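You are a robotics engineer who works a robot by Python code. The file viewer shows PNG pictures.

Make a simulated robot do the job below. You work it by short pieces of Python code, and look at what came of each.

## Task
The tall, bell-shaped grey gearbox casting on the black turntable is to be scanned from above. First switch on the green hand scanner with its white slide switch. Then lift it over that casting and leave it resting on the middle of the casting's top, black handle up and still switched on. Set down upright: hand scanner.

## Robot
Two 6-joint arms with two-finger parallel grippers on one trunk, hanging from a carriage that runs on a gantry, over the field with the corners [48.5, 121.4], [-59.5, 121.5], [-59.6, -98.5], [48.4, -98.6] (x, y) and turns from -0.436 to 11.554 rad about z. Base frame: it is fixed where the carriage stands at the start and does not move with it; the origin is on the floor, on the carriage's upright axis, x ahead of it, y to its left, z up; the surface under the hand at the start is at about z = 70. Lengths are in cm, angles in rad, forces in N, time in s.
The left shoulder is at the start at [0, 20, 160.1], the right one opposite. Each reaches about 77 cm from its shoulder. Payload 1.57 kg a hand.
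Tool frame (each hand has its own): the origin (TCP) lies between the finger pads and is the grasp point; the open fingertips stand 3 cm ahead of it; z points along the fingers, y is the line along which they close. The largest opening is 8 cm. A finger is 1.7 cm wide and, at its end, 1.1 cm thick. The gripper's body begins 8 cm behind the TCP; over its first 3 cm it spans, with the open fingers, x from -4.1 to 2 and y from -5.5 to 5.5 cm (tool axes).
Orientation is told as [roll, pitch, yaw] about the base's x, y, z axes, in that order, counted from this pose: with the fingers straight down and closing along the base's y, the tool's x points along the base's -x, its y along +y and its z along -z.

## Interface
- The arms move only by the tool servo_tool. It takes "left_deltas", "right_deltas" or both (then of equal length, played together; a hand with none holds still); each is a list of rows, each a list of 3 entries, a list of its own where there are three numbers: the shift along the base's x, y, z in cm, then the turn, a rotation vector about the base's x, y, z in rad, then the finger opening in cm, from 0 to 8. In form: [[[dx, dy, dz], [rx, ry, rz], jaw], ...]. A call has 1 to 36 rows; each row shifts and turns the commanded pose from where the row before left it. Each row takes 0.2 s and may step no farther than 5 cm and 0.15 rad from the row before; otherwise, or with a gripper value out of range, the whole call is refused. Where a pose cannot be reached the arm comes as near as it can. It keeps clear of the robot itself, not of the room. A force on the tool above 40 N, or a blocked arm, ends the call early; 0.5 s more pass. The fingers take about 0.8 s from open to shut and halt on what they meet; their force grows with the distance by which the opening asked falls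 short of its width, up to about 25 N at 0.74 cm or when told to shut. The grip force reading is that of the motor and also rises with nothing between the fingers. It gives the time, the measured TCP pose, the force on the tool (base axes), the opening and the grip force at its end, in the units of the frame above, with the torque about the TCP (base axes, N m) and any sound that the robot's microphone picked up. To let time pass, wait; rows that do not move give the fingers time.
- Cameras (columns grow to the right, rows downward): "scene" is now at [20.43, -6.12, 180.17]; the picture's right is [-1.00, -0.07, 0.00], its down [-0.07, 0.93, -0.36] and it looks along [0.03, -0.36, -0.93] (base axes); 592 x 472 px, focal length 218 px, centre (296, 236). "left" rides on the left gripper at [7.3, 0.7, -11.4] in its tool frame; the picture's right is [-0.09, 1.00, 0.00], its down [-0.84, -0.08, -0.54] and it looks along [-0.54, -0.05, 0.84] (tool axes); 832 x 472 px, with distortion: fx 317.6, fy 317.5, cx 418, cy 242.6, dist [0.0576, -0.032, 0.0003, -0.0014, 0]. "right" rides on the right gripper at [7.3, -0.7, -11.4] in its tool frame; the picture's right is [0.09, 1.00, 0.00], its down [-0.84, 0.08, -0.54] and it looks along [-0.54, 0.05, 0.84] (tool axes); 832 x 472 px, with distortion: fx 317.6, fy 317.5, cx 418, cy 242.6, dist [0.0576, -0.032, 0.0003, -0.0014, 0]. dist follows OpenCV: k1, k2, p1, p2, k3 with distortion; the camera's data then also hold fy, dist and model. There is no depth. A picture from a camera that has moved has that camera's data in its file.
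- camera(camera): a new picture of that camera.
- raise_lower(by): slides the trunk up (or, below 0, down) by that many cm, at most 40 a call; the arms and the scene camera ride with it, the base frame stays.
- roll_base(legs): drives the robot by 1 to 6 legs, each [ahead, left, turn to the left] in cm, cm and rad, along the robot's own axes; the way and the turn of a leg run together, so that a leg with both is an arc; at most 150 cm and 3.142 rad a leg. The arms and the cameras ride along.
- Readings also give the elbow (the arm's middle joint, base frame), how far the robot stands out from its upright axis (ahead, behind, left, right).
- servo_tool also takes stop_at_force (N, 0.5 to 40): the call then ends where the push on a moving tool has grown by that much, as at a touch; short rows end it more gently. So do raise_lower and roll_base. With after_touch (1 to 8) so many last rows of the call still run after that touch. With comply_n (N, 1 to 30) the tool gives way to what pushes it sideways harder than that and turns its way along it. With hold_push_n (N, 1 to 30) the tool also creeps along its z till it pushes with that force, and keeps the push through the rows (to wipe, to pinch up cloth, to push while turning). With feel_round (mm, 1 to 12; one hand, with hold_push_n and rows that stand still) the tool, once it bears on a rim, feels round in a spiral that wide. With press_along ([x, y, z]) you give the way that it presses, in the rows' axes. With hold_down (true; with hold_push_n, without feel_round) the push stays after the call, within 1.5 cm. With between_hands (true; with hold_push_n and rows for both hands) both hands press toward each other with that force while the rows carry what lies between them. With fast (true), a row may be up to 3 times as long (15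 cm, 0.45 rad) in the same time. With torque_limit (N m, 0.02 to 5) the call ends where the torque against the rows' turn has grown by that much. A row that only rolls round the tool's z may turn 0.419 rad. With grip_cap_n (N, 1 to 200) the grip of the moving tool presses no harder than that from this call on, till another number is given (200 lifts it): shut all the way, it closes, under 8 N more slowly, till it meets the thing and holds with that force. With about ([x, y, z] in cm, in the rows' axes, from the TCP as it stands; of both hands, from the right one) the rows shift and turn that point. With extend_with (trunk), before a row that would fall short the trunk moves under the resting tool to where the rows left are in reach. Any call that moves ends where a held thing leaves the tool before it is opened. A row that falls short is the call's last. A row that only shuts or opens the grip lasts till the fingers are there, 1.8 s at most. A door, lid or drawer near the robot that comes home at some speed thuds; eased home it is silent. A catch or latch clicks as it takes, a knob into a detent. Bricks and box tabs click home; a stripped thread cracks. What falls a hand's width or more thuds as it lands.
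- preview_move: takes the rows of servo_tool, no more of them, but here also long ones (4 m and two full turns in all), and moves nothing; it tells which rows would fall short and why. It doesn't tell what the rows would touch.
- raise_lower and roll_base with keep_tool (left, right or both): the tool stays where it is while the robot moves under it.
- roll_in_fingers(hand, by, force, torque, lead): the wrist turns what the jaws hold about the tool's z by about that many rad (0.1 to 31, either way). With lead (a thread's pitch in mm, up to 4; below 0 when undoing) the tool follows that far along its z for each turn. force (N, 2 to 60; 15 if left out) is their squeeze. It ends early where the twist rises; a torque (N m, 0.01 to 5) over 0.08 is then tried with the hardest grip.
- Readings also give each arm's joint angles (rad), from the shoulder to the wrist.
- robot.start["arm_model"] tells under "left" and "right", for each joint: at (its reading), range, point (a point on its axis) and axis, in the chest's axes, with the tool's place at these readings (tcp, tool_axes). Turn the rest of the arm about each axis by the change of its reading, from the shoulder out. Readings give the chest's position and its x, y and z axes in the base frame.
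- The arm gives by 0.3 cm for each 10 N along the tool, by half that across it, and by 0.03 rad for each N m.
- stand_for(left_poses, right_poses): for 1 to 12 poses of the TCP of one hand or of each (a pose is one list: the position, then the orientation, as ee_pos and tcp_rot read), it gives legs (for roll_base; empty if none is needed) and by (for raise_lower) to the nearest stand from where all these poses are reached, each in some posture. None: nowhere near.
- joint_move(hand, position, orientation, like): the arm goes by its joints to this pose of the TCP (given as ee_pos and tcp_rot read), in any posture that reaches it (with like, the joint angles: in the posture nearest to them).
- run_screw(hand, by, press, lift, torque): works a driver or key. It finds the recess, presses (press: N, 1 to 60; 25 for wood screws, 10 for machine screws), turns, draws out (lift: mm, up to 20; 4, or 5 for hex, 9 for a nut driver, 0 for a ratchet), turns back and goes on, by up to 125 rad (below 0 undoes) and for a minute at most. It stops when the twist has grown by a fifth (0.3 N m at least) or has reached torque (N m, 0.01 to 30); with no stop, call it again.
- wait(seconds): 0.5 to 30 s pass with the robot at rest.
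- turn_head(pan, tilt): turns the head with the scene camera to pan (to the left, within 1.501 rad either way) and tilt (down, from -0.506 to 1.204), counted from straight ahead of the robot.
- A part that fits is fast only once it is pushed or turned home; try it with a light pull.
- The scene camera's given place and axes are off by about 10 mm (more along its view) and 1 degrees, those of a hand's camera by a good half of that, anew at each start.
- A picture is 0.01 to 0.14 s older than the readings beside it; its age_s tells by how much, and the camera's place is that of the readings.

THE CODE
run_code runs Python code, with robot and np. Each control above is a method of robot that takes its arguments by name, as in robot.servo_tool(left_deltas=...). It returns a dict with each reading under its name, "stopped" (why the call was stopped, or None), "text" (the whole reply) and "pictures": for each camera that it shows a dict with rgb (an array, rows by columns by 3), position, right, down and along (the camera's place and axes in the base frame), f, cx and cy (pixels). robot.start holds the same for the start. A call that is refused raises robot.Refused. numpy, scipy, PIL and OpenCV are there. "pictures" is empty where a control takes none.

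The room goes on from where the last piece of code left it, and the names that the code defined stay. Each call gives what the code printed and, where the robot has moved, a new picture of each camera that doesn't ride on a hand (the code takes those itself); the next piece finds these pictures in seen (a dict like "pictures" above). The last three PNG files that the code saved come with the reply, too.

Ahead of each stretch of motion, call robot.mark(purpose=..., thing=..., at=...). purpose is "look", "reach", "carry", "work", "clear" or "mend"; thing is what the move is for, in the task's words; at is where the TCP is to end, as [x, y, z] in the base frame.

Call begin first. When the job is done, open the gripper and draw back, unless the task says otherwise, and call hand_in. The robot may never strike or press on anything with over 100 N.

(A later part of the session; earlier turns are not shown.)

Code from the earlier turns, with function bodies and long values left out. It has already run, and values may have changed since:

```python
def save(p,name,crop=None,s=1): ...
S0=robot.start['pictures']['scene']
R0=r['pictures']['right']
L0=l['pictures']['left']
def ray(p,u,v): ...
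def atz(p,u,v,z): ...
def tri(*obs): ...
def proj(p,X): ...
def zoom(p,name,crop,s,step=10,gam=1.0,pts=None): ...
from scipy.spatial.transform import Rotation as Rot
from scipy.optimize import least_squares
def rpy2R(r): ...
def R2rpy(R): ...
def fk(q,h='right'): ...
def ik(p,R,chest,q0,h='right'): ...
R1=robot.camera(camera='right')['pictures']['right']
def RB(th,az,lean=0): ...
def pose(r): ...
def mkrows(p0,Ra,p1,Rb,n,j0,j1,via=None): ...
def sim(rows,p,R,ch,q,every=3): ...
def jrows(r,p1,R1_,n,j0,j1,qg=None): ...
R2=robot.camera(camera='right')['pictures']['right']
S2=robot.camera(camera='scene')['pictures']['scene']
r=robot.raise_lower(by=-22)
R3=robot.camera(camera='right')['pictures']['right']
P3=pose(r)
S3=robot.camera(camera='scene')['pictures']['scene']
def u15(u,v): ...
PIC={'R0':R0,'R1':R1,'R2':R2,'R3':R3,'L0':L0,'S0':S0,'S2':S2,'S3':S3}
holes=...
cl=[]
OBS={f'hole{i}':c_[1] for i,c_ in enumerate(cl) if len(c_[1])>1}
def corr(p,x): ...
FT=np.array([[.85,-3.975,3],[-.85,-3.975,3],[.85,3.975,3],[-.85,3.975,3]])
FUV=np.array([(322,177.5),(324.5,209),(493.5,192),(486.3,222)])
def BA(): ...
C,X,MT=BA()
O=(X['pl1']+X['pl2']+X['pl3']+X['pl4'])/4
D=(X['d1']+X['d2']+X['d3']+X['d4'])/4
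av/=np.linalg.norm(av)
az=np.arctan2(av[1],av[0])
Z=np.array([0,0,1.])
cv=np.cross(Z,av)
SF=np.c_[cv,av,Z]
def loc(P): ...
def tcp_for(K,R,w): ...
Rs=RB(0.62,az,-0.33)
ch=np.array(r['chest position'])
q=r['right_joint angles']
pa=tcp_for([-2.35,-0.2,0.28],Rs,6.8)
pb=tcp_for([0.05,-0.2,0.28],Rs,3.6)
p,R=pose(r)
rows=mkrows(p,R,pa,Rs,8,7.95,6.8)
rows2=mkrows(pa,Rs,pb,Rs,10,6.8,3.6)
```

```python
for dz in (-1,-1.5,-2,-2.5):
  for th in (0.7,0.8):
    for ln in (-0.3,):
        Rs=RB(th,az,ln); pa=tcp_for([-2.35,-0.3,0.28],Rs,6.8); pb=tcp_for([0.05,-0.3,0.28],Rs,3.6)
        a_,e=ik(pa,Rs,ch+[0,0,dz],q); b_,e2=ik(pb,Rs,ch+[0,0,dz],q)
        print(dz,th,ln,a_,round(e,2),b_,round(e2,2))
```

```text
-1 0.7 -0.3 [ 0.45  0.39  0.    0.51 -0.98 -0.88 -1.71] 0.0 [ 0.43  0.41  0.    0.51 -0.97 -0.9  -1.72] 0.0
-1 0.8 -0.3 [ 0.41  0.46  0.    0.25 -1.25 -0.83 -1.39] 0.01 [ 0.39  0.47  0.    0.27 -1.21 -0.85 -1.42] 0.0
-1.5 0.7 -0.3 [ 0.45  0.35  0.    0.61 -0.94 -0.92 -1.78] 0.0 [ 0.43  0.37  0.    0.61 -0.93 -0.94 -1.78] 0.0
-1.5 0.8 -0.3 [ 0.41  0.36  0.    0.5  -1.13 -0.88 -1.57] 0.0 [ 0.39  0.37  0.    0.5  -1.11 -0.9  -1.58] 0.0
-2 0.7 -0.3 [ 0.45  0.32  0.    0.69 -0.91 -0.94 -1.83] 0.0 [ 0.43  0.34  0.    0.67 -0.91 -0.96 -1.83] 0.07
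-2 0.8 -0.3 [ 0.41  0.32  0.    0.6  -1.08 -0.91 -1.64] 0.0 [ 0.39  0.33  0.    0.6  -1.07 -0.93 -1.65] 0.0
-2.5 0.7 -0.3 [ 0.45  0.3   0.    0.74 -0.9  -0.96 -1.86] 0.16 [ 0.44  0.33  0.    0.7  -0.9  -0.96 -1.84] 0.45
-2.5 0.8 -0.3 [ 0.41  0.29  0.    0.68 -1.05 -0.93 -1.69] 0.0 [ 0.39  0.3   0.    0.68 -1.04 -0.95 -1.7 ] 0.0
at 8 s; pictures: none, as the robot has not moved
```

```python
def brief(r):
    for k in ('stopped','time','right_ee_pos','right_tcp_rot','right_contact_force','right_torque','right_opening','right_finger_force','right_joint angles','chest position'): print(k,r[k])
    for l in r['text'].split('\n'):
        if l.split(':')[0] not in robot.start: print('>>',l)
Rs=RB(0.72,az,-0.27); pa=tcp_for([-2.35,-0.3,0.28],Rs,6.7)
robot.mark(purpose='reach',thing='white slide switch of the hand scanner',at=pa.tolist())
r=robot.raise_lower(by=-1.6)
p,R=pose(r)
rows=mkrows(p,R,pa,Rs,6,7.95,6.7)
for x,j in zip(rows,[7.95,7.6,7.15,6.7,6.7,6.7]): x[2]=j
pv=robot.preview_move(right_deltas=rows);print(pv['text'])
if 'fall short' not in pv['text']:
    r=robot.servo_tool(right_deltas=rows,stop_at_force=5); brief(r)
    p,R=pose(r);w=r['right_opening'];print(loc(p+R@[-.85,w/2,3]),loc(p+R@[-.85,-w/2,3]))
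    R4=robot.camera(camera='right')['pictures']['right']; P4=pose(r)
    save(R4,'b.png',None,1.5)
```

```text
every row is in reach
stopped stopped in row 6 (right hand): the force on the tool changed by as much as was asked; the commanded pose now lies on the row's line, as far along as the tool got
time 11.0
right_ee_pos [46.96, -13.85, 76.76]
right_tcp_rot [0.341, 0.689, 2.028]
right_contact_force [-0.2, 0.9, 2.0]
right_torque [0.0, 0.1, -0.06]
right_opening 6.69
right_finger_force 0.4
right_joint angles [0.457, 0.284, 0.0, 0.738, -0.92, -0.915, -1.813]
chest position [20.83, 34.76, 136.47]
>> right joints allow a turn about the tool's z of: [4.712, -1.222]
>> stopped in row 6 (right hand): the force on the tool changed by as much as was asked; the commanded pose now lies on the row's line, as far along as the tool got
[-2.4  -0.31  0.22] [ 4.06 -0.3  -1.51]
at 11 s; pictures: scene, b.png
```

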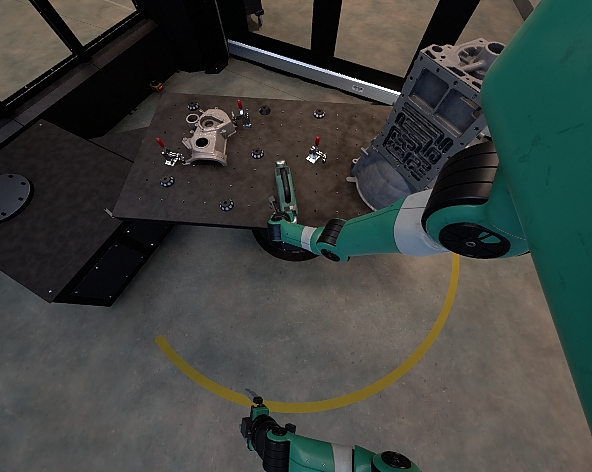

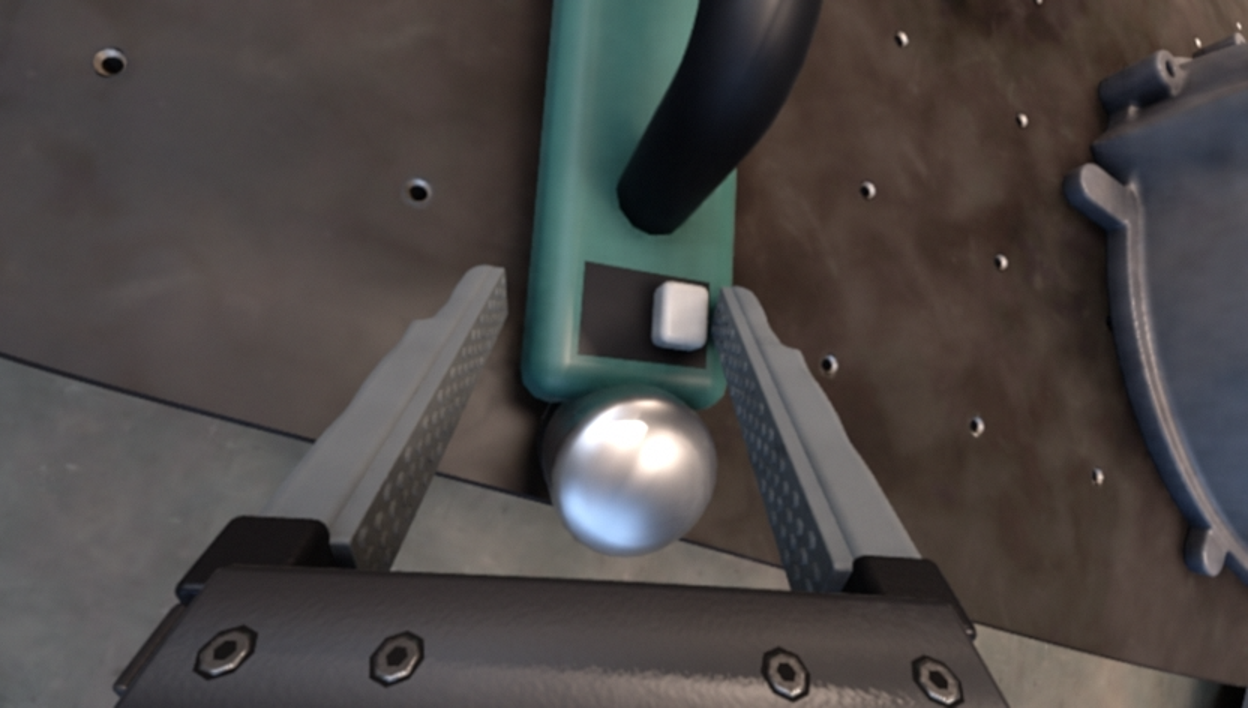

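```python
p,R=pose(r)
p1=tcp_for([-2.4,-0.3,0.44],Rs,6.7); pb=tcp_for([0.08,-0.3,0.44],Rs,3.5)
rows=[[(p1-p).tolist(),[0,0,0],6.7]]+[[((pb-p1)/10).tolist(),[0,0,0],6.7-0.32*(i+1)] for i in range(10)]+[[[0,0,0],[0,0,0],3.5]]
robot.mark(purpose='work',thing='white slide switch of the hand scanner',at=pb.tolist())
r=robot.servo_tool(right_deltas=rows,stop_at_force=10,grip_cap_n=12); brief(r)
p,R=pose(r);w=r['right_opening'];print(loc(p+R@[-.85,w/2,3]),loc(p+R@[-.85,-w/2,3]))
R5=robot.camera(camera='right')['pictures']['right']; P5=pose(r)
S5=robot.camera(camera='scene')['pictures']['scene']
save(R5,'b.png',None,1.5); zoom(S5,'a.png',(255,150,315,235),10)
```

```text
stopped None
time 14.4
right_ee_pos [47.93, -13.73, 77.38]
right_tcp_rot [0.33, 0.689, 2.016]
right_contact_force [-1.1, -1.1, -0.1]
right_torque [0.04, -0.08, -0.14]
right_opening 3.83
right_finger_force 11.9
right_joint angles [0.445, 0.3, 0.0, 0.747, -0.901, -0.935, -1.82]
chest position [20.81, 34.78, 136.47]
>> right joints allow a turn about the tool's z of: [4.712, -1.047]
>> heard: click
[-0.03 -0.22  0.45] [ 3.67 -0.19 -0.51]
at 14 s; pictures: scene, b.png, a.png
```

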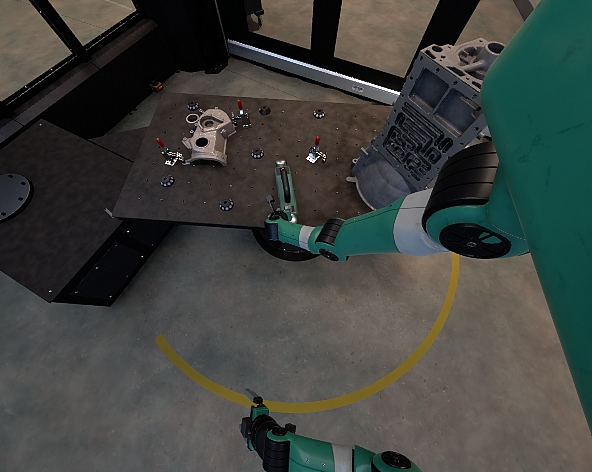

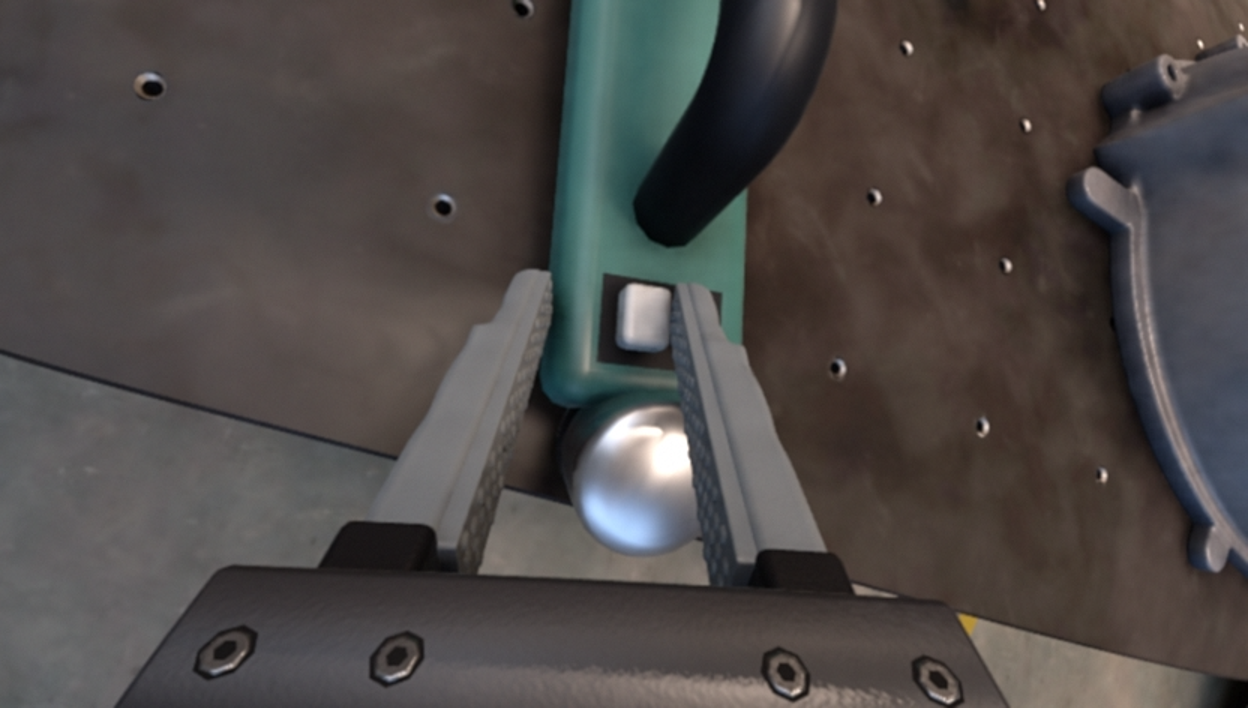

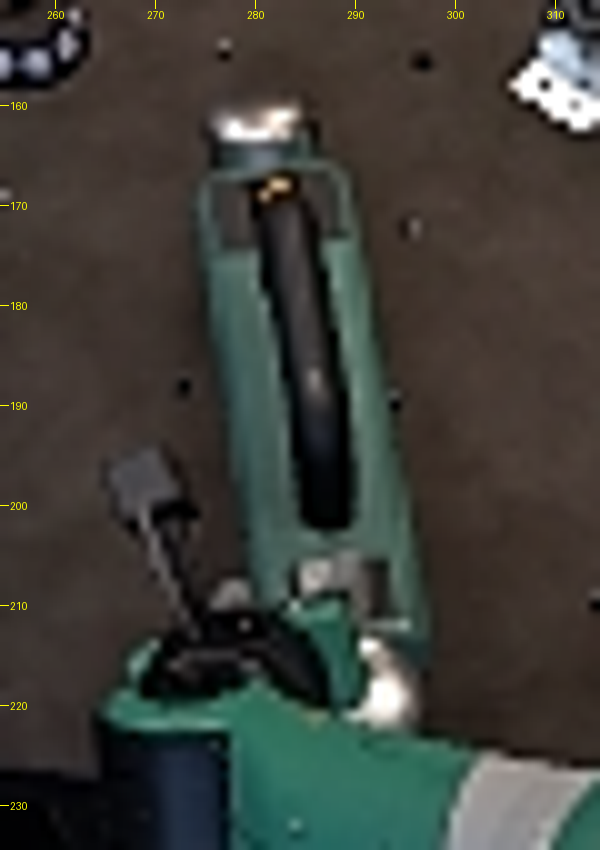

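```python
sil=[('R2',396.6,150),('R2',420,150),('R2',393.8,180),('R2',417.7,180),('R1',200,33.5),('R1',200,73.5),('R1',240,26),('R1',240,66.5),('L0',30,178.5),('L0',45,198.7)]
def f(x):
    res=[]
    for k,u,v in sil:
        o,d=ray(C[k],u,v); n=np.cross(d,av);n/=np.linalg.norm(n)
        res.append(abs((O+cv*x[0]+Z*x[1]-o)@n)-x[2])
    return res
s=least_squares(f,[0,6,1.3]);print('handle c,z,r',s.x,s.fun)
print('post near',loc(tri((C['R0'],580,249),(C['L0'],95,139))[0]),'far',loc(tri((C['R0'],491,258),(C['L0'],35,163))[0]))
zoom(S3,'a.png',(410,30,505,110),11,gam=0.9,step=5)
zoom(S2,'b.png',(335,108,470,245),8,gam=0.7)
for n,a,b in [('h1',(338.8,220.3),(397.5,135.2)),('h1b',(338.8,220.3),(399.6,132.2)),('h2',(357.5,242.3),(415,150.4)),('h3',(383,251.3),(437.3,156.8))]:
    print(n,tri((C['S0'],*a),(C['S2'],*b)))
```

```text
handle c,z,r [-0.01  6.07  1.3 ] [-0.02  0.03 -0.01  0.05 -0.05  0.03 -0.02 -0.   -0.01 -0.01]
post near [0.11 4.12 0.33] far [ 0.05 16.02  0.27]
h1 (array([  8.62, -34.89, 121.8 ]), [0.01, 0.01])
h1b (array([  9.09, -33.72, 124.18]), [0.02, 0.02])
h2 (array([  3.4 , -28.29, 121.99]), [0.02, 0.02])
h3 (array([ -3.66, -26.06, 122.08]), [0.04, 0.04])
at 14 s; pictures: a.png, b.png
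```

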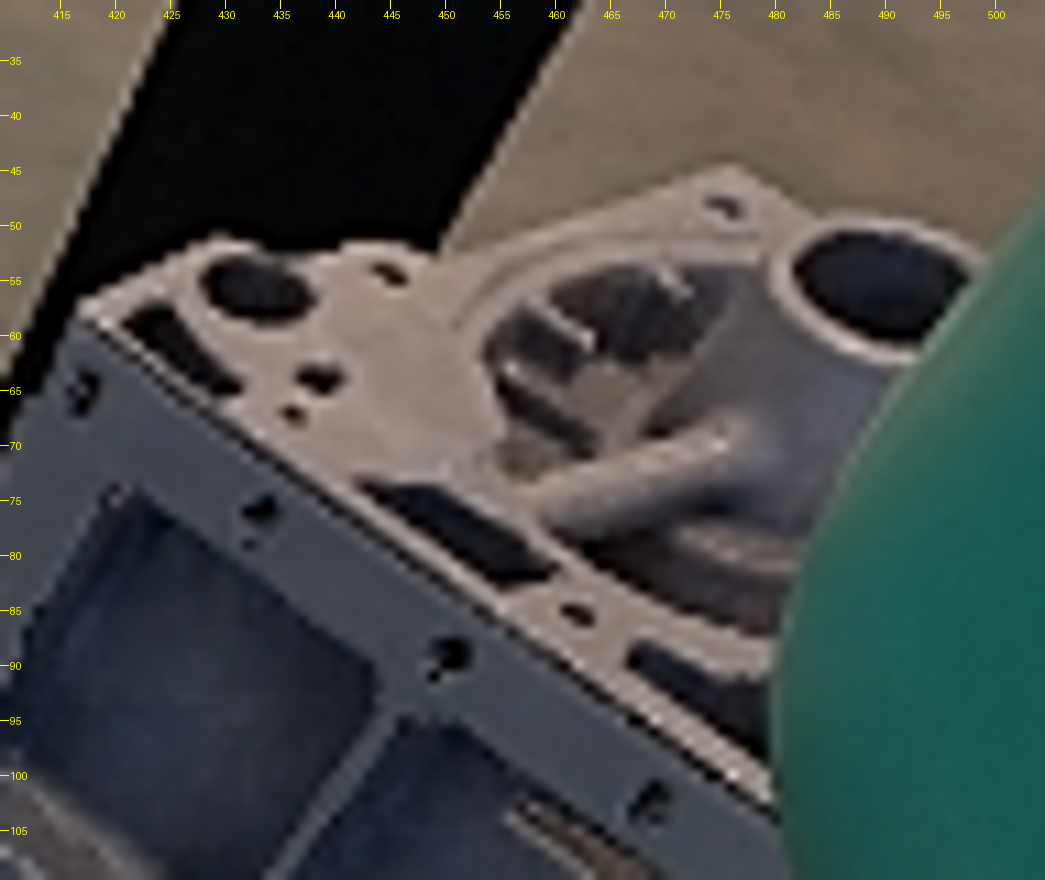

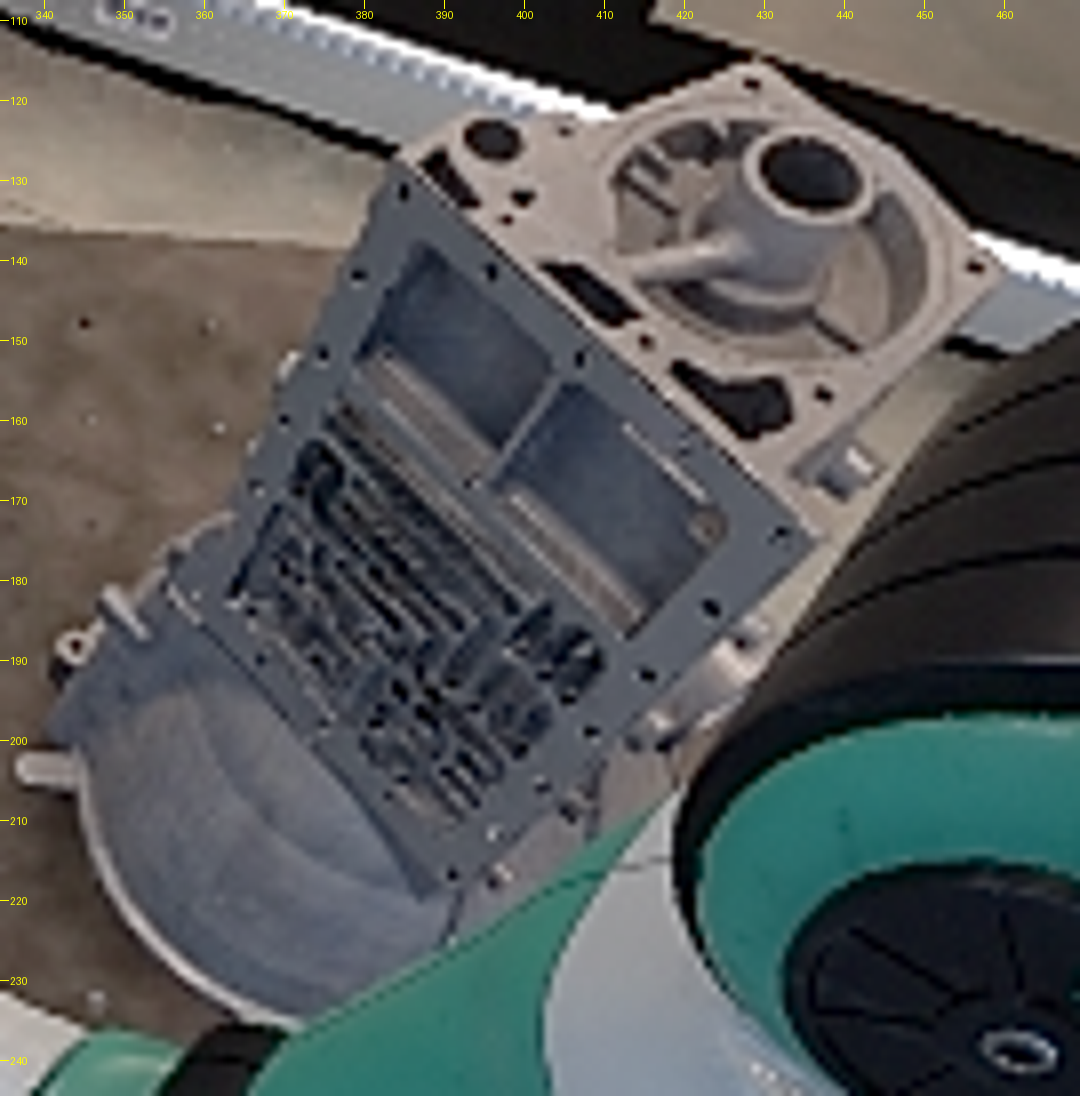

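```python
OBS.update({
'c1':{'S0':(338.8,220.3),'S2':(397.8,134.8),'S3':(436,67.2)},
'c1b':{'S2':(399.7,132.1),'S3':(438.5,64)},
'c2':{'S0':(357.5,242.3),'S2':(415.1,150.2),'S3':(461.9,85.3)},
'c3':{'S0':(383,251.3),'S2':(437.4,156.7)},
'c4':{'S2':(428.4,117.9),'S3':(475.3,48.3)},
'c5':{'S2':(405,123.9),'S3':(444.8,54.4)},
'c6':{'S2':(396,125),'S3':(432.8,55.8)},
's1':{'S0':(349.5,243),'S2':(407,152.3),'S3':(450.5,89)},
'boss':{'S2':(435.8,129.4),'S3':(490,55.5)},
'lug':{'S2':(343.8,188.1),'R2':u15(988,181)},
})
C,X,MT=BA()
for n in X:
    if not n.startswith('hole'): print(n,X[n])
zb=X['boss'][2]
print('ring outer',[np.linalg.norm(atz(C['S2'],u,v,zb)-X['boss']).round(2) for u,v in[(427.6,128),(443.7,131),(434,123.3),(438,135.7)]])
print('flange',[atz(C['S2'],u,v,122)[:2] for u,v in[(384,127),(393,121.5),(428,115.3),(460,141),(433,166),(437,174)]])
for th in (1.1,1.2,1.25):
    print('th',th,'hover',ik(O+av*10+Z*11,RB(th,az),np.array(r['chest position']),r['right_joint angles']))
    for base in [(-25,40),(-25,45),(-30,42),(-35,40),(-35,43)]:
        print('  ',base,*ik(np.array([-3,-37,143]),RB(th,az),np.array([*base,163.5]),[1.2,.8,0,1.2,0,-.9,-2.8]),'|',*ik(np.array([-3,-37,137]),RB(th,az),np.array([*base,163.5]),[1.2,.8,0,1.2,0,-.9,-2.8]))
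```

```text
rms 0.37 mounts [array([ 0.29,  0.16,  0.74, -0.49,  0.08,  0.09]), array([-0.07, -0.06,  0.96, -0.55, -0.23, -0.84]), array([ 0.24, -0.05,  0.04,  0.13,  0.8 , -0.17])]
pl1 [ 44.05 -17.77  74.69]
pl2 [ 43.36 -14.9   74.66]
pl3 [ 48.29 -16.72  74.73]
pl4 [ 47.61 -13.87  74.64]
knob [ 44.96 -16.02  75.64]
d1 [ 48.17 -37.99  74.62]
d2 [ 47.16 -33.95  74.6 ]
d3 [ 52.9  -32.56  74.61]
d4 [ 53.89 -36.64  74.6 ]
mA [ 64.6  -48.41  71.64]
mB [ 74.59 -18.45  71.72]
c1 [  8.66 -34.76 122.29]
c1b [  7.77 -36.18 122.25]
c2 [  3.43 -28.23 122.35]
c3 [ -3.59 -25.99 122.49]
c4 [ -3.65 -44.15 122.13]
c5 [  5.52 -40.13 122.39]
c6 [  8.75 -39.43 122.28]
s1 [  5.49 -28.26 121.25]
boss [ -2.82 -35.17 125.26]
lug [ 16.84 -44.8   73.55]
ring outer [np.float64(2.62), np.float64(2.74), np.float64(2.68), np.float64(2.91)]
flange [array([ 13.06, -38.44]), array([  9.55, -41.42]), array([ -3.78, -45.67]), array([-13.18, -34.08]), array([ -1.89, -22.37]), array([ -2.68, -19.22])]
th 1.1 hover (array([ 0.74,  0.23,  0.  ,  0.95, -1.29, -0.54, -1.6 ]), np.float64(2.646885235070609e-14))
   (-25, 40) [ 1.14  0.59  0.    1.56 -0.2  -0.96 -2.96] 2.383901250587768 | [ 1.14  0.56  0.    1.48 -0.21 -0.96 -2.93] 2.2324602521443266e-11
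   (-25, 45) [ 1.19  0.78  0.    1.29 -0.16 -0.96 -2.98] 0.4755058561123791 | [ 1.18  0.72  0.    1.17 -0.19 -0.8  -2.94] 1.4286862535387094e-10
   (-30, 42) [ 1.06  0.75  0.    1.31 -0.3  -0.96 -2.85] 1.048741975806926 | [ 1.06  0.7   0.    1.21 -0.33 -0.85 -2.79] 4.438002233327543e-12
   (-35, 40) [ 0.95  0.79  0.    1.24 -0.42 -0.96 -2.72] 1.0501279582040277 | [ 0.94  0.74  0.    1.13 -0.47 -0.86 -2.64] 1.0897444057875358e-14
   (-35, 43) [ 0.98  0.9   0.    1.06 -0.4  -0.93 -2.73] 3.533119276853664e-14 | [ 0.98  0.86  0.    0.89 -0.48 -0.74 -2.61] 1.0095851107821337e-11
th 1.2 hover (array([ 0.73,  0.26,  0.  ,  0.81, -1.67, -0.56, -1.21]), np.float64(2.05357888486163e-10))
   (-25, 40) [ 1.14  0.57  0.    1.6  -0.22 -0.96 -2.95] 0.666349811931941 | [ 1.13  0.51  0.    1.48 -0.26 -0.81 -2.89] 5.656445845648537e-11
   (-25, 45) [ 1.18  0.73  0.    1.33 -0.19 -0.87 -2.97] 9.618204545767547e-13 | [ 1.18  0.67  0.    1.18 -0.23 -0.67 -2.9 ] 3.678499095864056e-14
   (-30, 42) [ 1.05  0.71  0.    1.36 -0.33 -0.92 -2.83] 6.959585313496128e-12 | [ 1.05  0.65  0.    1.21 -0.4  -0.72 -2.73] 2.9582278985944737e-10
   (-35, 40) [ 0.93  0.75  0.    1.29 -0.47 -0.92 -2.69] 7.688851517361915e-15 | [ 0.93  0.7   0.    1.13 -0.57 -0.74 -2.55] 1.6713108063758106e-13
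   (-35, 43) [ 0.97  0.84  0.    1.09 -0.47 -0.82 -2.67] 3.347725248854563e-14 | [ 0.97  0.81  0.    0.9  -0.6  -0.63 -2.5 ] 1.8253967299948068e-14
th 1.25 hover (array([ 0.72,  0.29,  0.  ,  0.7 , -1.85, -0.61, -1.01]), np.float64(2.1347434363427666e-10))
   (-25, 40) [ 1.13  0.56  0.    1.62 -0.24 -0.94 -2.94] 2.347679745320436e-10 | [ 1.13  0.48  0.    1.48 -0.29 -0.74 -2.86] 3.189298041824138e-14
   (-25, 45) [ 1.18  0.7   0.    1.33 -0.2  -0.8  -2.95] 3.5326115373401016e-14 | [ 1.18  0.65  0.    1.17 -0.26 -0.59 -2.87] 8.454904636695474e-14
   (-30, 42) [ 1.05  0.69  0.    1.37 -0.36 -0.85 -2.8 ] 3.829046294600142e-14 | [ 1.05  0.63  0.    1.21 -0.45 -0.65 -2.68] 3.4480796766935776e-14
   (-35, 40) [ 0.93  0.72  0.    1.29 -0.51 -0.86 -2.66] 4.372151374636562e-14 | [ 0.93  0.68  0.    1.12 -0.63 -0.68 -2.49] 2.6772348429631792e-12
   (-35, 43) [ 0.97  0.82  0.    1.1  -0.52 -0.76 -2.63] 2.144792695663684e-14 | [ 0.97  0.79  0.    0.9  -0.68 -0.57 -2.42] 2.1813234837517378e-14
at 14 s; pictures: none, as the robot has not moved
```

```python
TH=1.12; Rg=RB(TH,az)
p,R=pose(r)
p1=p+Z*0.3
ph=O+SF@[0,10.05,10.4]
rows=[[[0,0,0],[0,0,0],4.8],[[0,0,0.3],[0,0,0],5.5]]+mkrows(p1,R,ph,Rg,12,6,6,via=O+SF@[0.3,-2.5,10.5])
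def segd(P,a,b):
    a=np.array(a,float);b=np.array(b,float);t=np.clip((P-a)@(b-a)/((b-a)@(b-a)),0,1);return np.linalg.norm(P-a-t[:,None]*(b-a),axis=1)
pp,RR=p.copy(),R.copy();mn=[]
for d,w,j in rows:
    pp=pp+d;RR=Rot.from_rotvec(w).as_matrix()@RR
    pts=np.array([[x,s*(j/2+t),z] for x in(-.85,.85) for s in(-1,1) for t in(0,1.1) for z in np.arange(-8,3.1,.5)]+[[x,y,-8] for x in(-4.1,0,2) for y in np.arange(-5,5.1,1)])
    L=loc(pp+pts@RR.T); mn.append(min(segd(L,[0,4.05,0],[0,4.05,6.2]).min(),segd(L,[0,4.05,6.2],[0,16,6.2]).min())-1.3)
print(np.array(mn))
pv=robot.preview_move(right_deltas=rows);print(pv['text'])
if 'fall short' not in pv['text'] and min(mn)>0.7:
    robot.mark(purpose='reach',thing='black handle of the hand scanner',at=(O+SF@[0,10.05,6.27]).tolist())
    r=robot.servo_tool(right_deltas=rows,grip_cap_n=200); brief(r)
    R6=robot.camera(camera='right')['pictures']['right']; P6=pose(r)
    c6=corr(R6,MT[0]); pts=proj(c6,[X[k] for k in('d1','d2','d3','d4')]);print(pts)
    save(R6,'b.png',None,1.5); zoom(R6,'a.png',(320,110,510,380),4,pts=pts)
```

```text
[1.7  1.74 1.89 1.93 1.84 1.6  1.38 1.59 1.58 1.91 2.12 2.24 2.33 2.38]
right hand would fall short: row 4 (row 4: joint 5 at its end (1 is at the shoulder); short by 1.1 cm and 0.035 rad; another posture of the arm reaches the last pose; with extend_with the robot looks for a place from which the rows are in reach)
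at 14 s; pictures: scene
```

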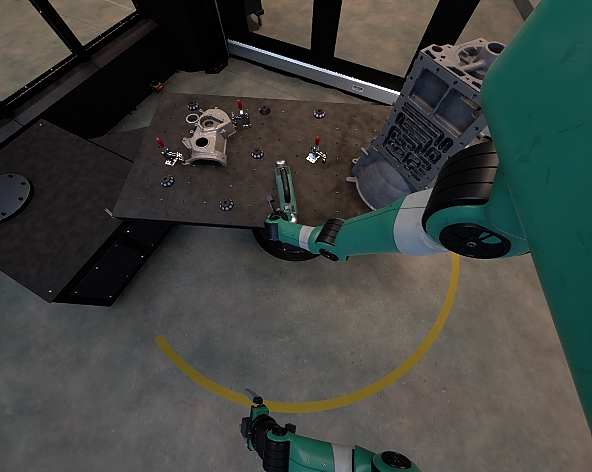

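```python
from scipy.interpolate import PchipInterpolator
p,R=pose(r);l0=loc(p);print(l0)
KF=np.array([[*(l0+[0,0,0.05]),0.72,-0.255],[1.3,-1.6,4.7,0.8,-0.11],[0.2,-0.3,7.8,0.92,-0.02],[0,4.5,10,1.05,0],[0,10.05,10.4,TH,0]])
sp=PchipInterpolator([0,3,6,9,12],KF)
rows=[[[0,0,0],[0,0,0],5.3]];pp,RR=p.copy(),R.copy();mn=[]
for t in range(1,13):
    k=sp(t);pn=O+SF@k[:3];Rn=RB(k[3],az,k[4]);j=6
    rows.append([(pn-pp).tolist(),Rot.from_matrix(Rn@RR.T).as_rotvec().tolist(),j]);pp,RR=pn,Rn
    pts=np.array([[x,s*(j/2+t_),z] for x in(-.85,.85) for s in(-1,1) for t_ in(0,1.1) for z in np.arange(-8,3.1,.5)]+[[x,y,-8] for x in(-4.1,0,2) for y in np.arange(-5,5.1,1)])
    L=loc(pp+pts@RR.T); mn.append(min(segd(L,[0,4.05,0],[0,4.05,6.2]).min(),segd(L,[0,4.05,6.2],[0,16,6.2]).min())-1.3)
    if t<5: print(loc(pp+RR@[-.85,2.7,3]),loc(pp+RR@[-.85,-2.7,3]))
print(np.array(mn))
pv=robot.preview_move(right_deltas=rows);print(pv['text'])
if 'fall short' not in pv['text'] and min(mn)>0.7:
    robot.mark(purpose='reach',thing='black handle of the hand scanner',at=(O+SF@[0,10.05,6.27]).tolist())
    r=robot.servo_tool(right_deltas=rows,grip_cap_n=200); brief(r)
    R6=robot.camera(camera='right')['pictures']['right']; P6=pose(r)
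    c6=corr(R6,MT[0]); pts=proj(c6,[X[k] for k in('d1','d2','d3','d4')]);print(pts)
    save(R6,'b.png',None,1.5); zoom(R6,'a.png',(320,110,510,380),4,pts=pts)
```

```text
[ 2.53 -1.53  2.7 ]
[-1.09 -0.18  1.09] [ 4.2  -0.18  0.02]
[-1.39 -0.12  1.63] [ 3.95 -0.12  0.82]
[-1.68 -0.04  2.31] [ 3.69 -0.04  1.72]
[-2.02  0.24  3.23] [3.37 0.24 2.84]
[1.89 2.01 2.14 2.17 2.07 1.91 1.87 1.85 2.09 2.22 2.32 2.38]
every row is in reach
stopped None
time 18.4
right_ee_pos [48.11, -25.52, 85.23]
right_tcp_rot [0.011, 1.124, 1.819]
right_contact_force [-0.2, 0.1, -0.7]
right_torque [-0.02, 0.0, 0.01]
right_opening 6.05
right_finger_force 0.0
right_joint angles [0.744, 0.253, 0.0, 0.874, -1.436, -0.531, -1.452]
chest position [20.83, 34.76, 136.47]
>> right joints allow a turn about the tool's z of: [4.363, -1.571]
[[441.08 185.2 ]
 [441.22 224.14]
 [368.8  217.93]
 [374.48 178.97]]
at 18 s; pictures: scene, b.png, a.png
```

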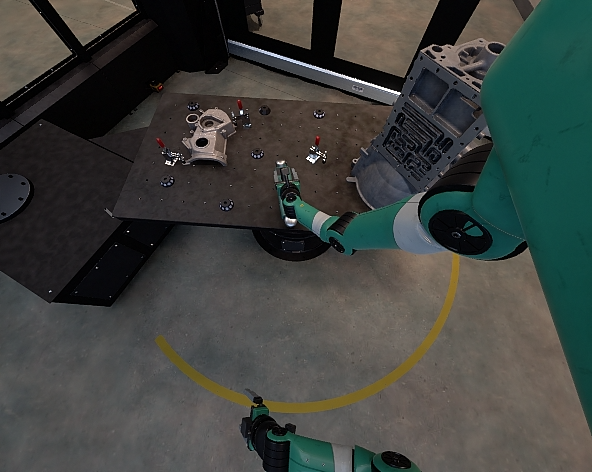

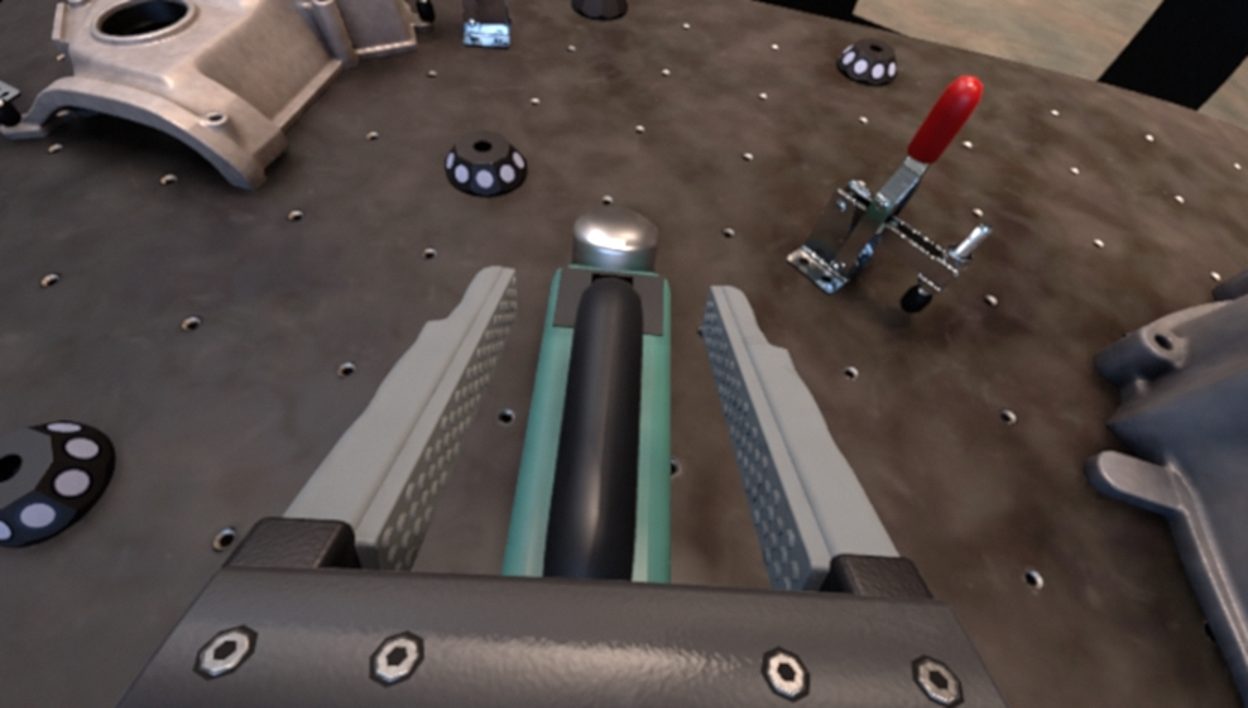

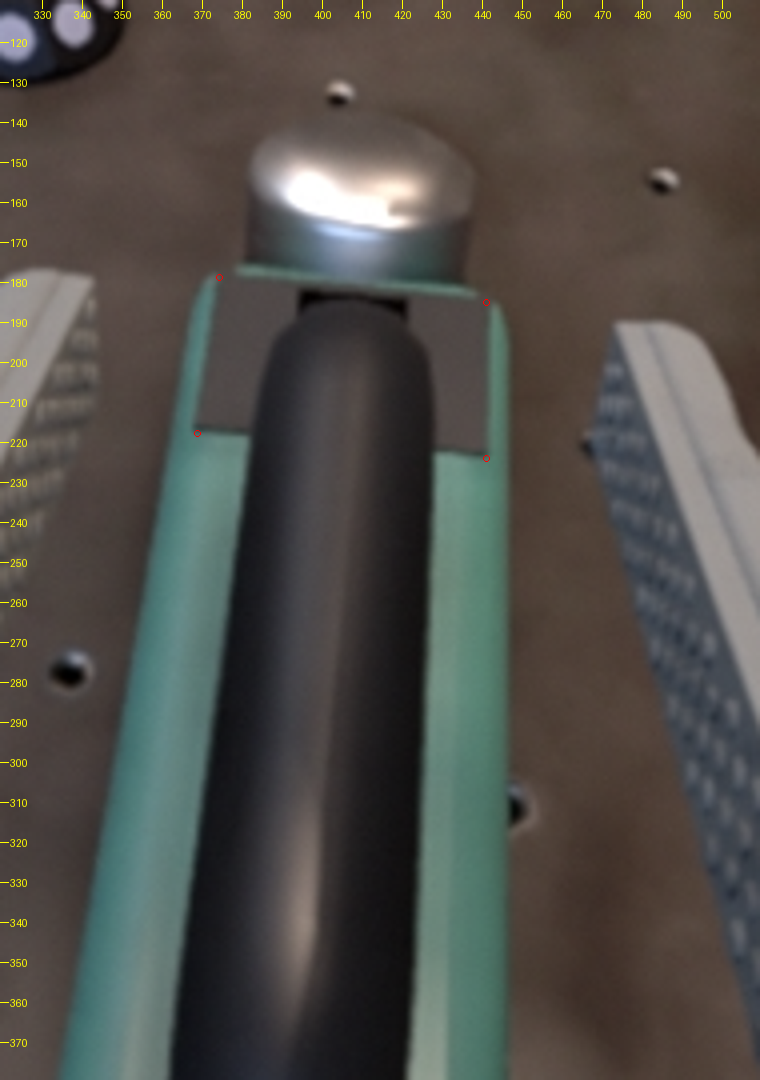

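```python
r=robot.raise_lower(by=-4.3,stop_at_force=8); brief(r)
p,R=pose(r); print(loc(p))
if not r['stopped']:
    d=O+SF@[0,10.05,6.25]-p
    r=robot.servo_tool(right_deltas=[[d.tolist(),Rot.from_matrix(Rg@R.T).as_rotvec().tolist(),4.0],[[0,0,0],[0,0,0],0]]); brief(r)
    R7=robot.camera(camera='right')['pictures']['right']; P7=pose(r); print(loc(P7[0]))
    save(R7,'b.png',None,1.5)
```

```text
stopped None
time 21.5
right_ee_pos [48.07, -25.57, 80.84]
right_tcp_rot [0.011, 1.124, 1.817]
right_contact_force [0.8, -0.3, 0.7]
right_torque [0.01, 0.02, -0.03]
right_opening 6.05
right_finger_force 0.0
right_joint angles [0.745, 0.255, 0.0, 0.864, -1.45, -0.527, -1.436]
chest position [20.74, 34.83, 132.25]
[-0.11 10.01  6.16]
stopped None
time 22.4
right_ee_pos [48.11, -25.62, 80.9]
right_tcp_rot [-0.003, 1.124, 1.802]
right_contact_force [-2.3, 1.9, 4.6]
right_torque [0.03, -0.1, -0.1]
right_opening 2.68
right_finger_force 24.8
right_joint angles [0.742, 0.257, 0.0, 0.864, -1.449, -0.532, -1.428]
chest position [20.72, 34.82, 132.26]
>> right joints allow a turn about the tool's z of: [4.363, -1.571]
[-0.08 10.07  6.22]
at 22 s; pictures: scene, b.png
```

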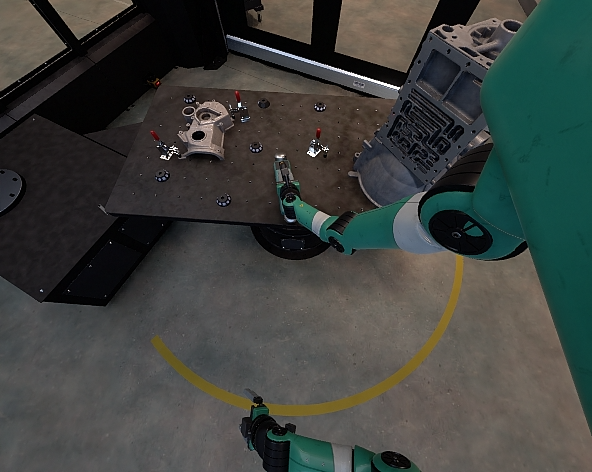

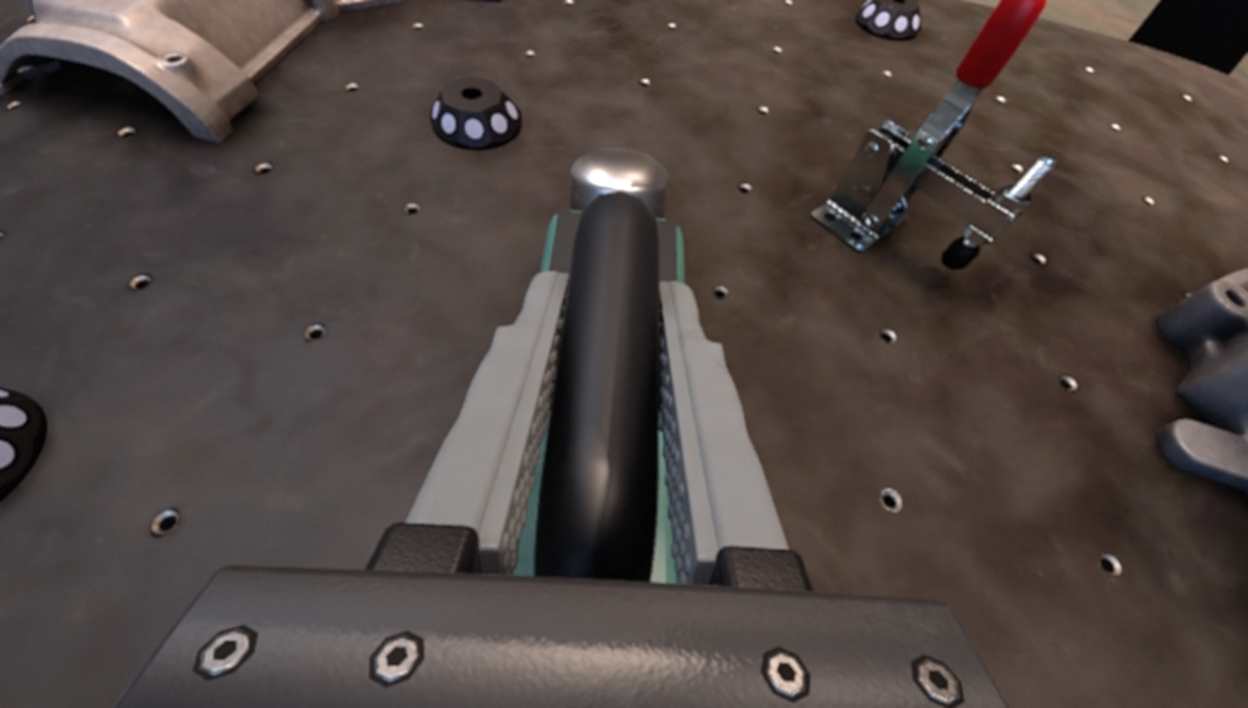

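```python
robot.mark(purpose='carry',thing='hand scanner',at=[-2.8,-35.2,136.2])
r=robot.raise_lower(by=31.2); brief(r)
rr=[robot.camera(camera='right') for i in range(12)]
R8=rr[-1]['pictures']['right']; P8=pose(r)
print(rr[0].keys())
if 'right_contact_force' in rr[0]:
    print(np.array([x['right_contact_force']+x['right_torque'] for x in rr]))
S8=robot.camera(camera='scene')['pictures']['scene']
save(R8,'b.png',None,1.5)
p,R=pose(r);ch=np.array(r['chest position'])
az2=-1.5
tg=np.array([ch[0]+20,ch[1]-85.5,142.5])
rows=mkrows(p,R,tg,RB(TH,az2),16,0,0,via=[p[0],p[1]-8,130])
sim(rows,p,R,ch,r['right_joint angles'])
print(robot.preview_move(right_deltas=rows)['text'])
```

```text
stopped None
time 26.8
right_ee_pos [48.02, -25.54, 112.1]
right_tcp_rot [-0.003, 1.118, 1.807]
right_contact_force [0.1, 0.0, -8.6]
right_torque [-0.02, 0.01, 0.03]
right_opening 2.67
right_finger_force 25.2
right_joint angles [0.745, 0.248, 0.0, 0.894, -1.4, -0.527, -1.485]
chest position [20.74, 34.95, 163.42]
dict_keys(['stopped', 'text', 'taken', 'pictures'])
0 [ 48.01 -26.14 113.41] [ 0.76  0.24  0.    0.97 -1.29 -0.54 -1.61] 0.0
3 [ 47.72 -29.16 119.15] [ 0.82  0.24  0.    1.23 -0.92 -0.63 -2.06] 0.0
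6 [ 46.72 -33.9  126.25] [ 0.91  0.33  0.    1.39 -0.66 -0.77 -2.4 ] 0.0
9 [ 44.9  -39.87 133.21] [ 1.02  0.51  0.    1.4  -0.5  -0.89 -2.61] 0.0
12 [ 42.63 -45.97 138.9 ] [ 1.12  0.72  0.    1.25 -0.41 -0.91 -2.72] 0.0
15 [ 40.74 -50.55 142.5 ] [ 1.18  0.9   0.    1.03 -0.38 -0.86 -2.75] 0.0
every row is in reach
at 27 s; pictures: scene, b.png
```

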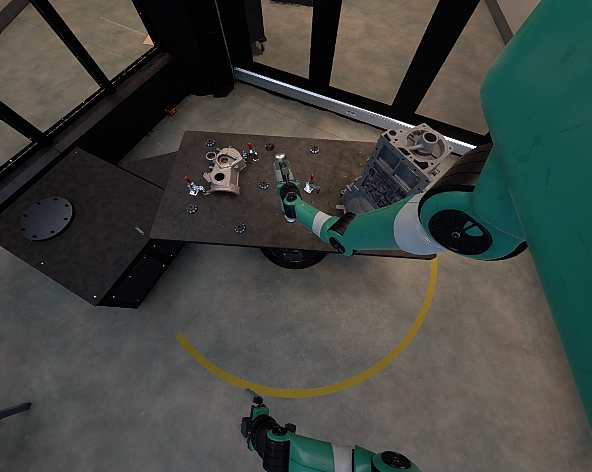

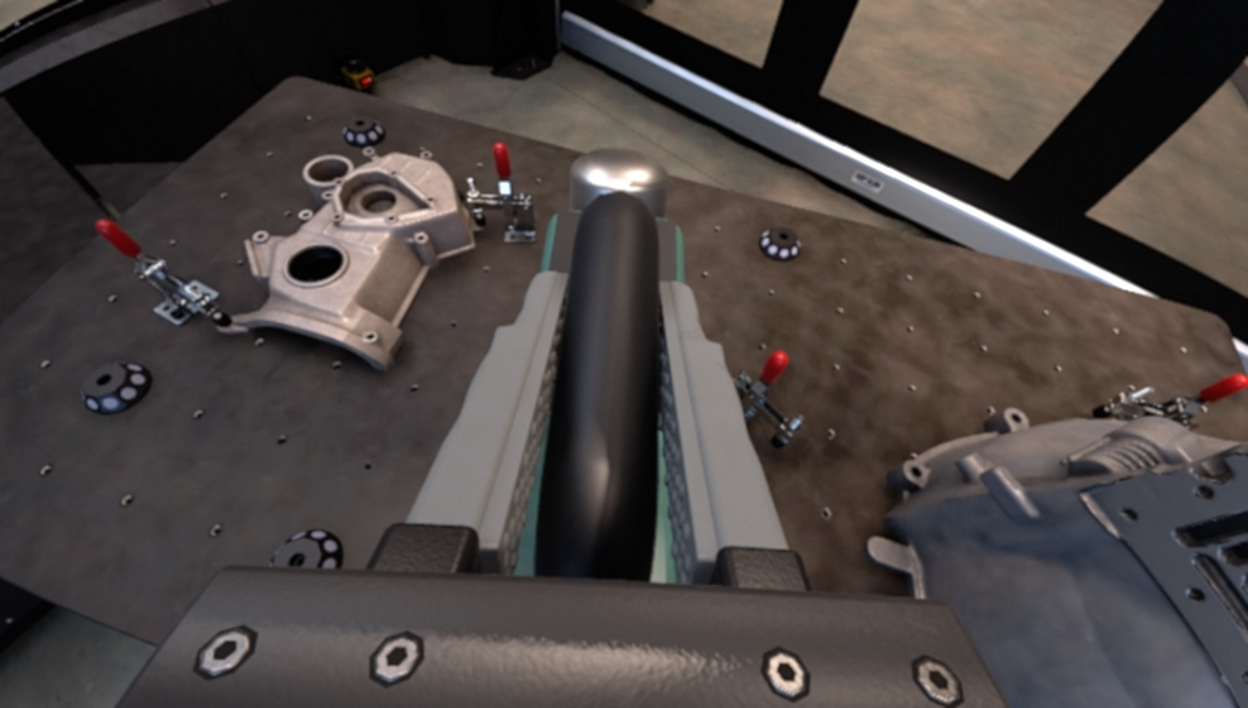

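```python
p,R=pose(r);ch=np.array(r['chest position'])
tg=np.array([ch[0]+27,ch[1]-82.5,142.3])
rows=mkrows(p,R,tg,RB(TH,-1.40),14,0,0,via=[p[0],p[1]-8,129])
sim(rows,p,R,ch,r['right_joint angles'])
pv=robot.preview_move(right_deltas=rows);print(pv['text'])
if 'fall short' not in pv['text']:
    r=robot.servo_tool(right_deltas=rows); brief(r)
    if not r['stopped'] and r['right_ee_pos'][2]>141.5:
        R9=robot.camera(camera='right')['pictures']['right']
        r=robot.roll_base(legs=[[-39.5,15.5,0]]); brief(r)
        R10=robot.camera(camera='right')['pictures']['right']; P10=pose(r)
        S10=robot.camera(camera='scene')['pictures']['scene']
        save(R10,'b.png',None,1.5)
```

```text
0 [ 48.02 -26.24 113.55] [ 0.76  0.24  0.    0.98 -1.28 -0.53 -1.63] 0.0
3 [ 48.   -29.76 120.07] [ 0.83  0.25  0.    1.26 -0.86 -0.63 -2.14] 0.0
6 [ 47.95 -35.04 128.1 ] [ 0.92  0.38  0.    1.39 -0.58 -0.78 -2.5 ] 0.0
9 [ 47.86 -41.12 135.65] [ 1.    0.6   0.    1.33 -0.45 -0.89 -2.67] 0.0
12 [ 47.76 -46.36 141.15] [ 1.05  0.83  0.    1.12 -0.4  -0.89 -2.73] 0.0
13 [ 47.74 -47.55 142.3 ] [ 1.07  0.88  0.    1.05 -0.39 -0.88 -2.73] 0.0
every row is in reach
stopped None
time 30.8
right_ee_pos [47.89, -47.58, 142.33]
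right_tcp_rot [0.005, 1.124, 1.747]
right_contact_force [-0.1, -0.8, -7.8]
right_torque [0.02, -0.02, -0.02]
right_opening 2.67
right_finger_force 25.7
right_joint angles [1.063, 0.887, 0.0, 1.052, -0.4, -0.876, -2.73]
chest position [20.74, 34.96, 163.41]
>> right joints allow a turn about the tool's z of: [5.76, -0.175]
stopped None
time 33.5
right_ee_pos [7.91, -32.26, 142.37]
right_tcp_rot [0.005, 1.123, 1.74]
right_contact_force [-1.6, 0.2, -8.2]
right_torque [-0.06, 0.01, -0.01]
right_opening 2.67
right_finger_force 25.1
right_joint angles [1.063, 0.887, 0.0, 1.052, -0.4, -0.876, -2.73]
chest position [-18.61, 50.42, 163.38]
at 33 s; pictures: scene, b.png
```

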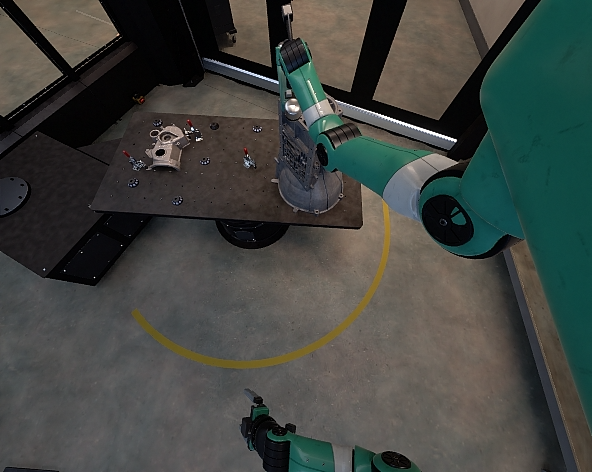

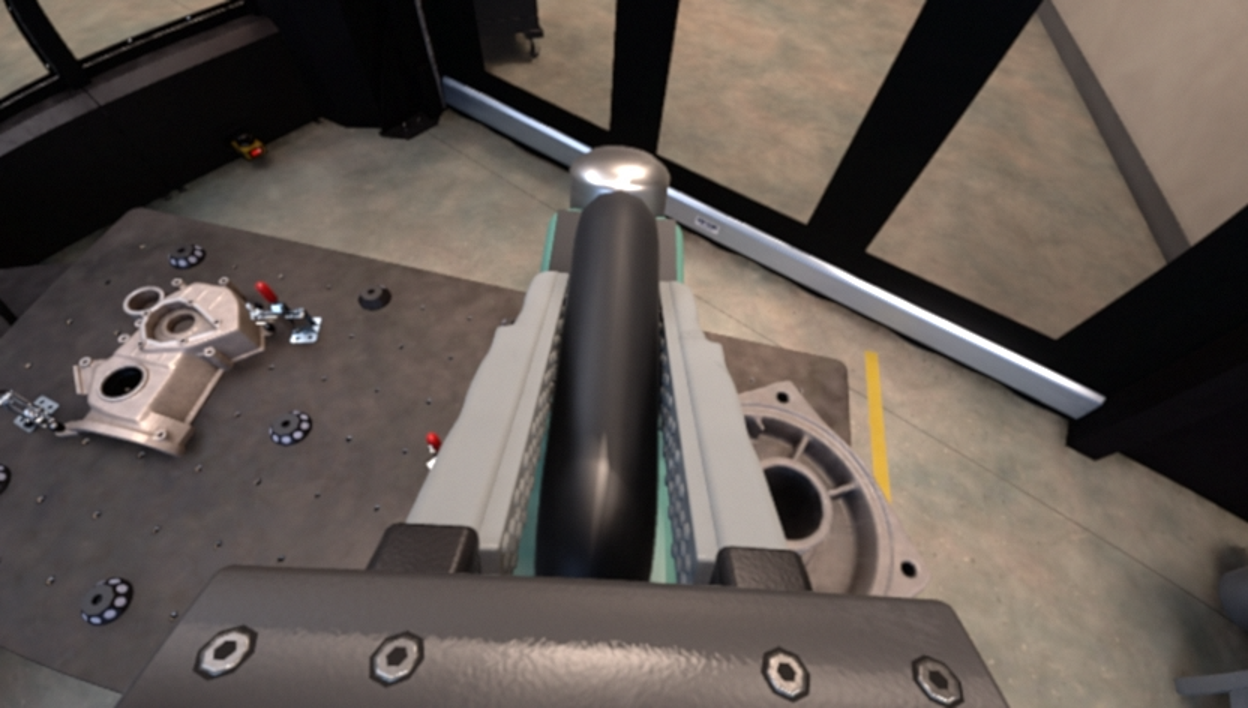

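```python
c10=corr(R10,MT[0])
t=np.linspace(0,2*np.pi,24,endpoint=False)
ring=lambda c,rad: np.array(c)+rad*np.c_[np.cos(t),np.sin(t),0*t]
c7=atz(C['S2'],456.2,140.8,122.3)
pts=proj(c10,np.r_[ring(X['boss'],2.7),[X['c4'],c7]])
zoom(R10,'a.png',(480,240,630,405),7,pts=pts,gam=0.8)
zoom(S8,'b.png',(375,115,460,182),13,step=5)
save(R9,'c.png',None,1.5)
print(proj(c10,[X['mA'],X['mB']]),u15(288,425),u15(97,601))
```

```text
[[189.86 283.31]
 [ 63.86 400.38]] (191.83333333333334, 283.1666666666667) (64.5, 400.5)
at 33 s; pictures: a.png, b.png, c.png
```

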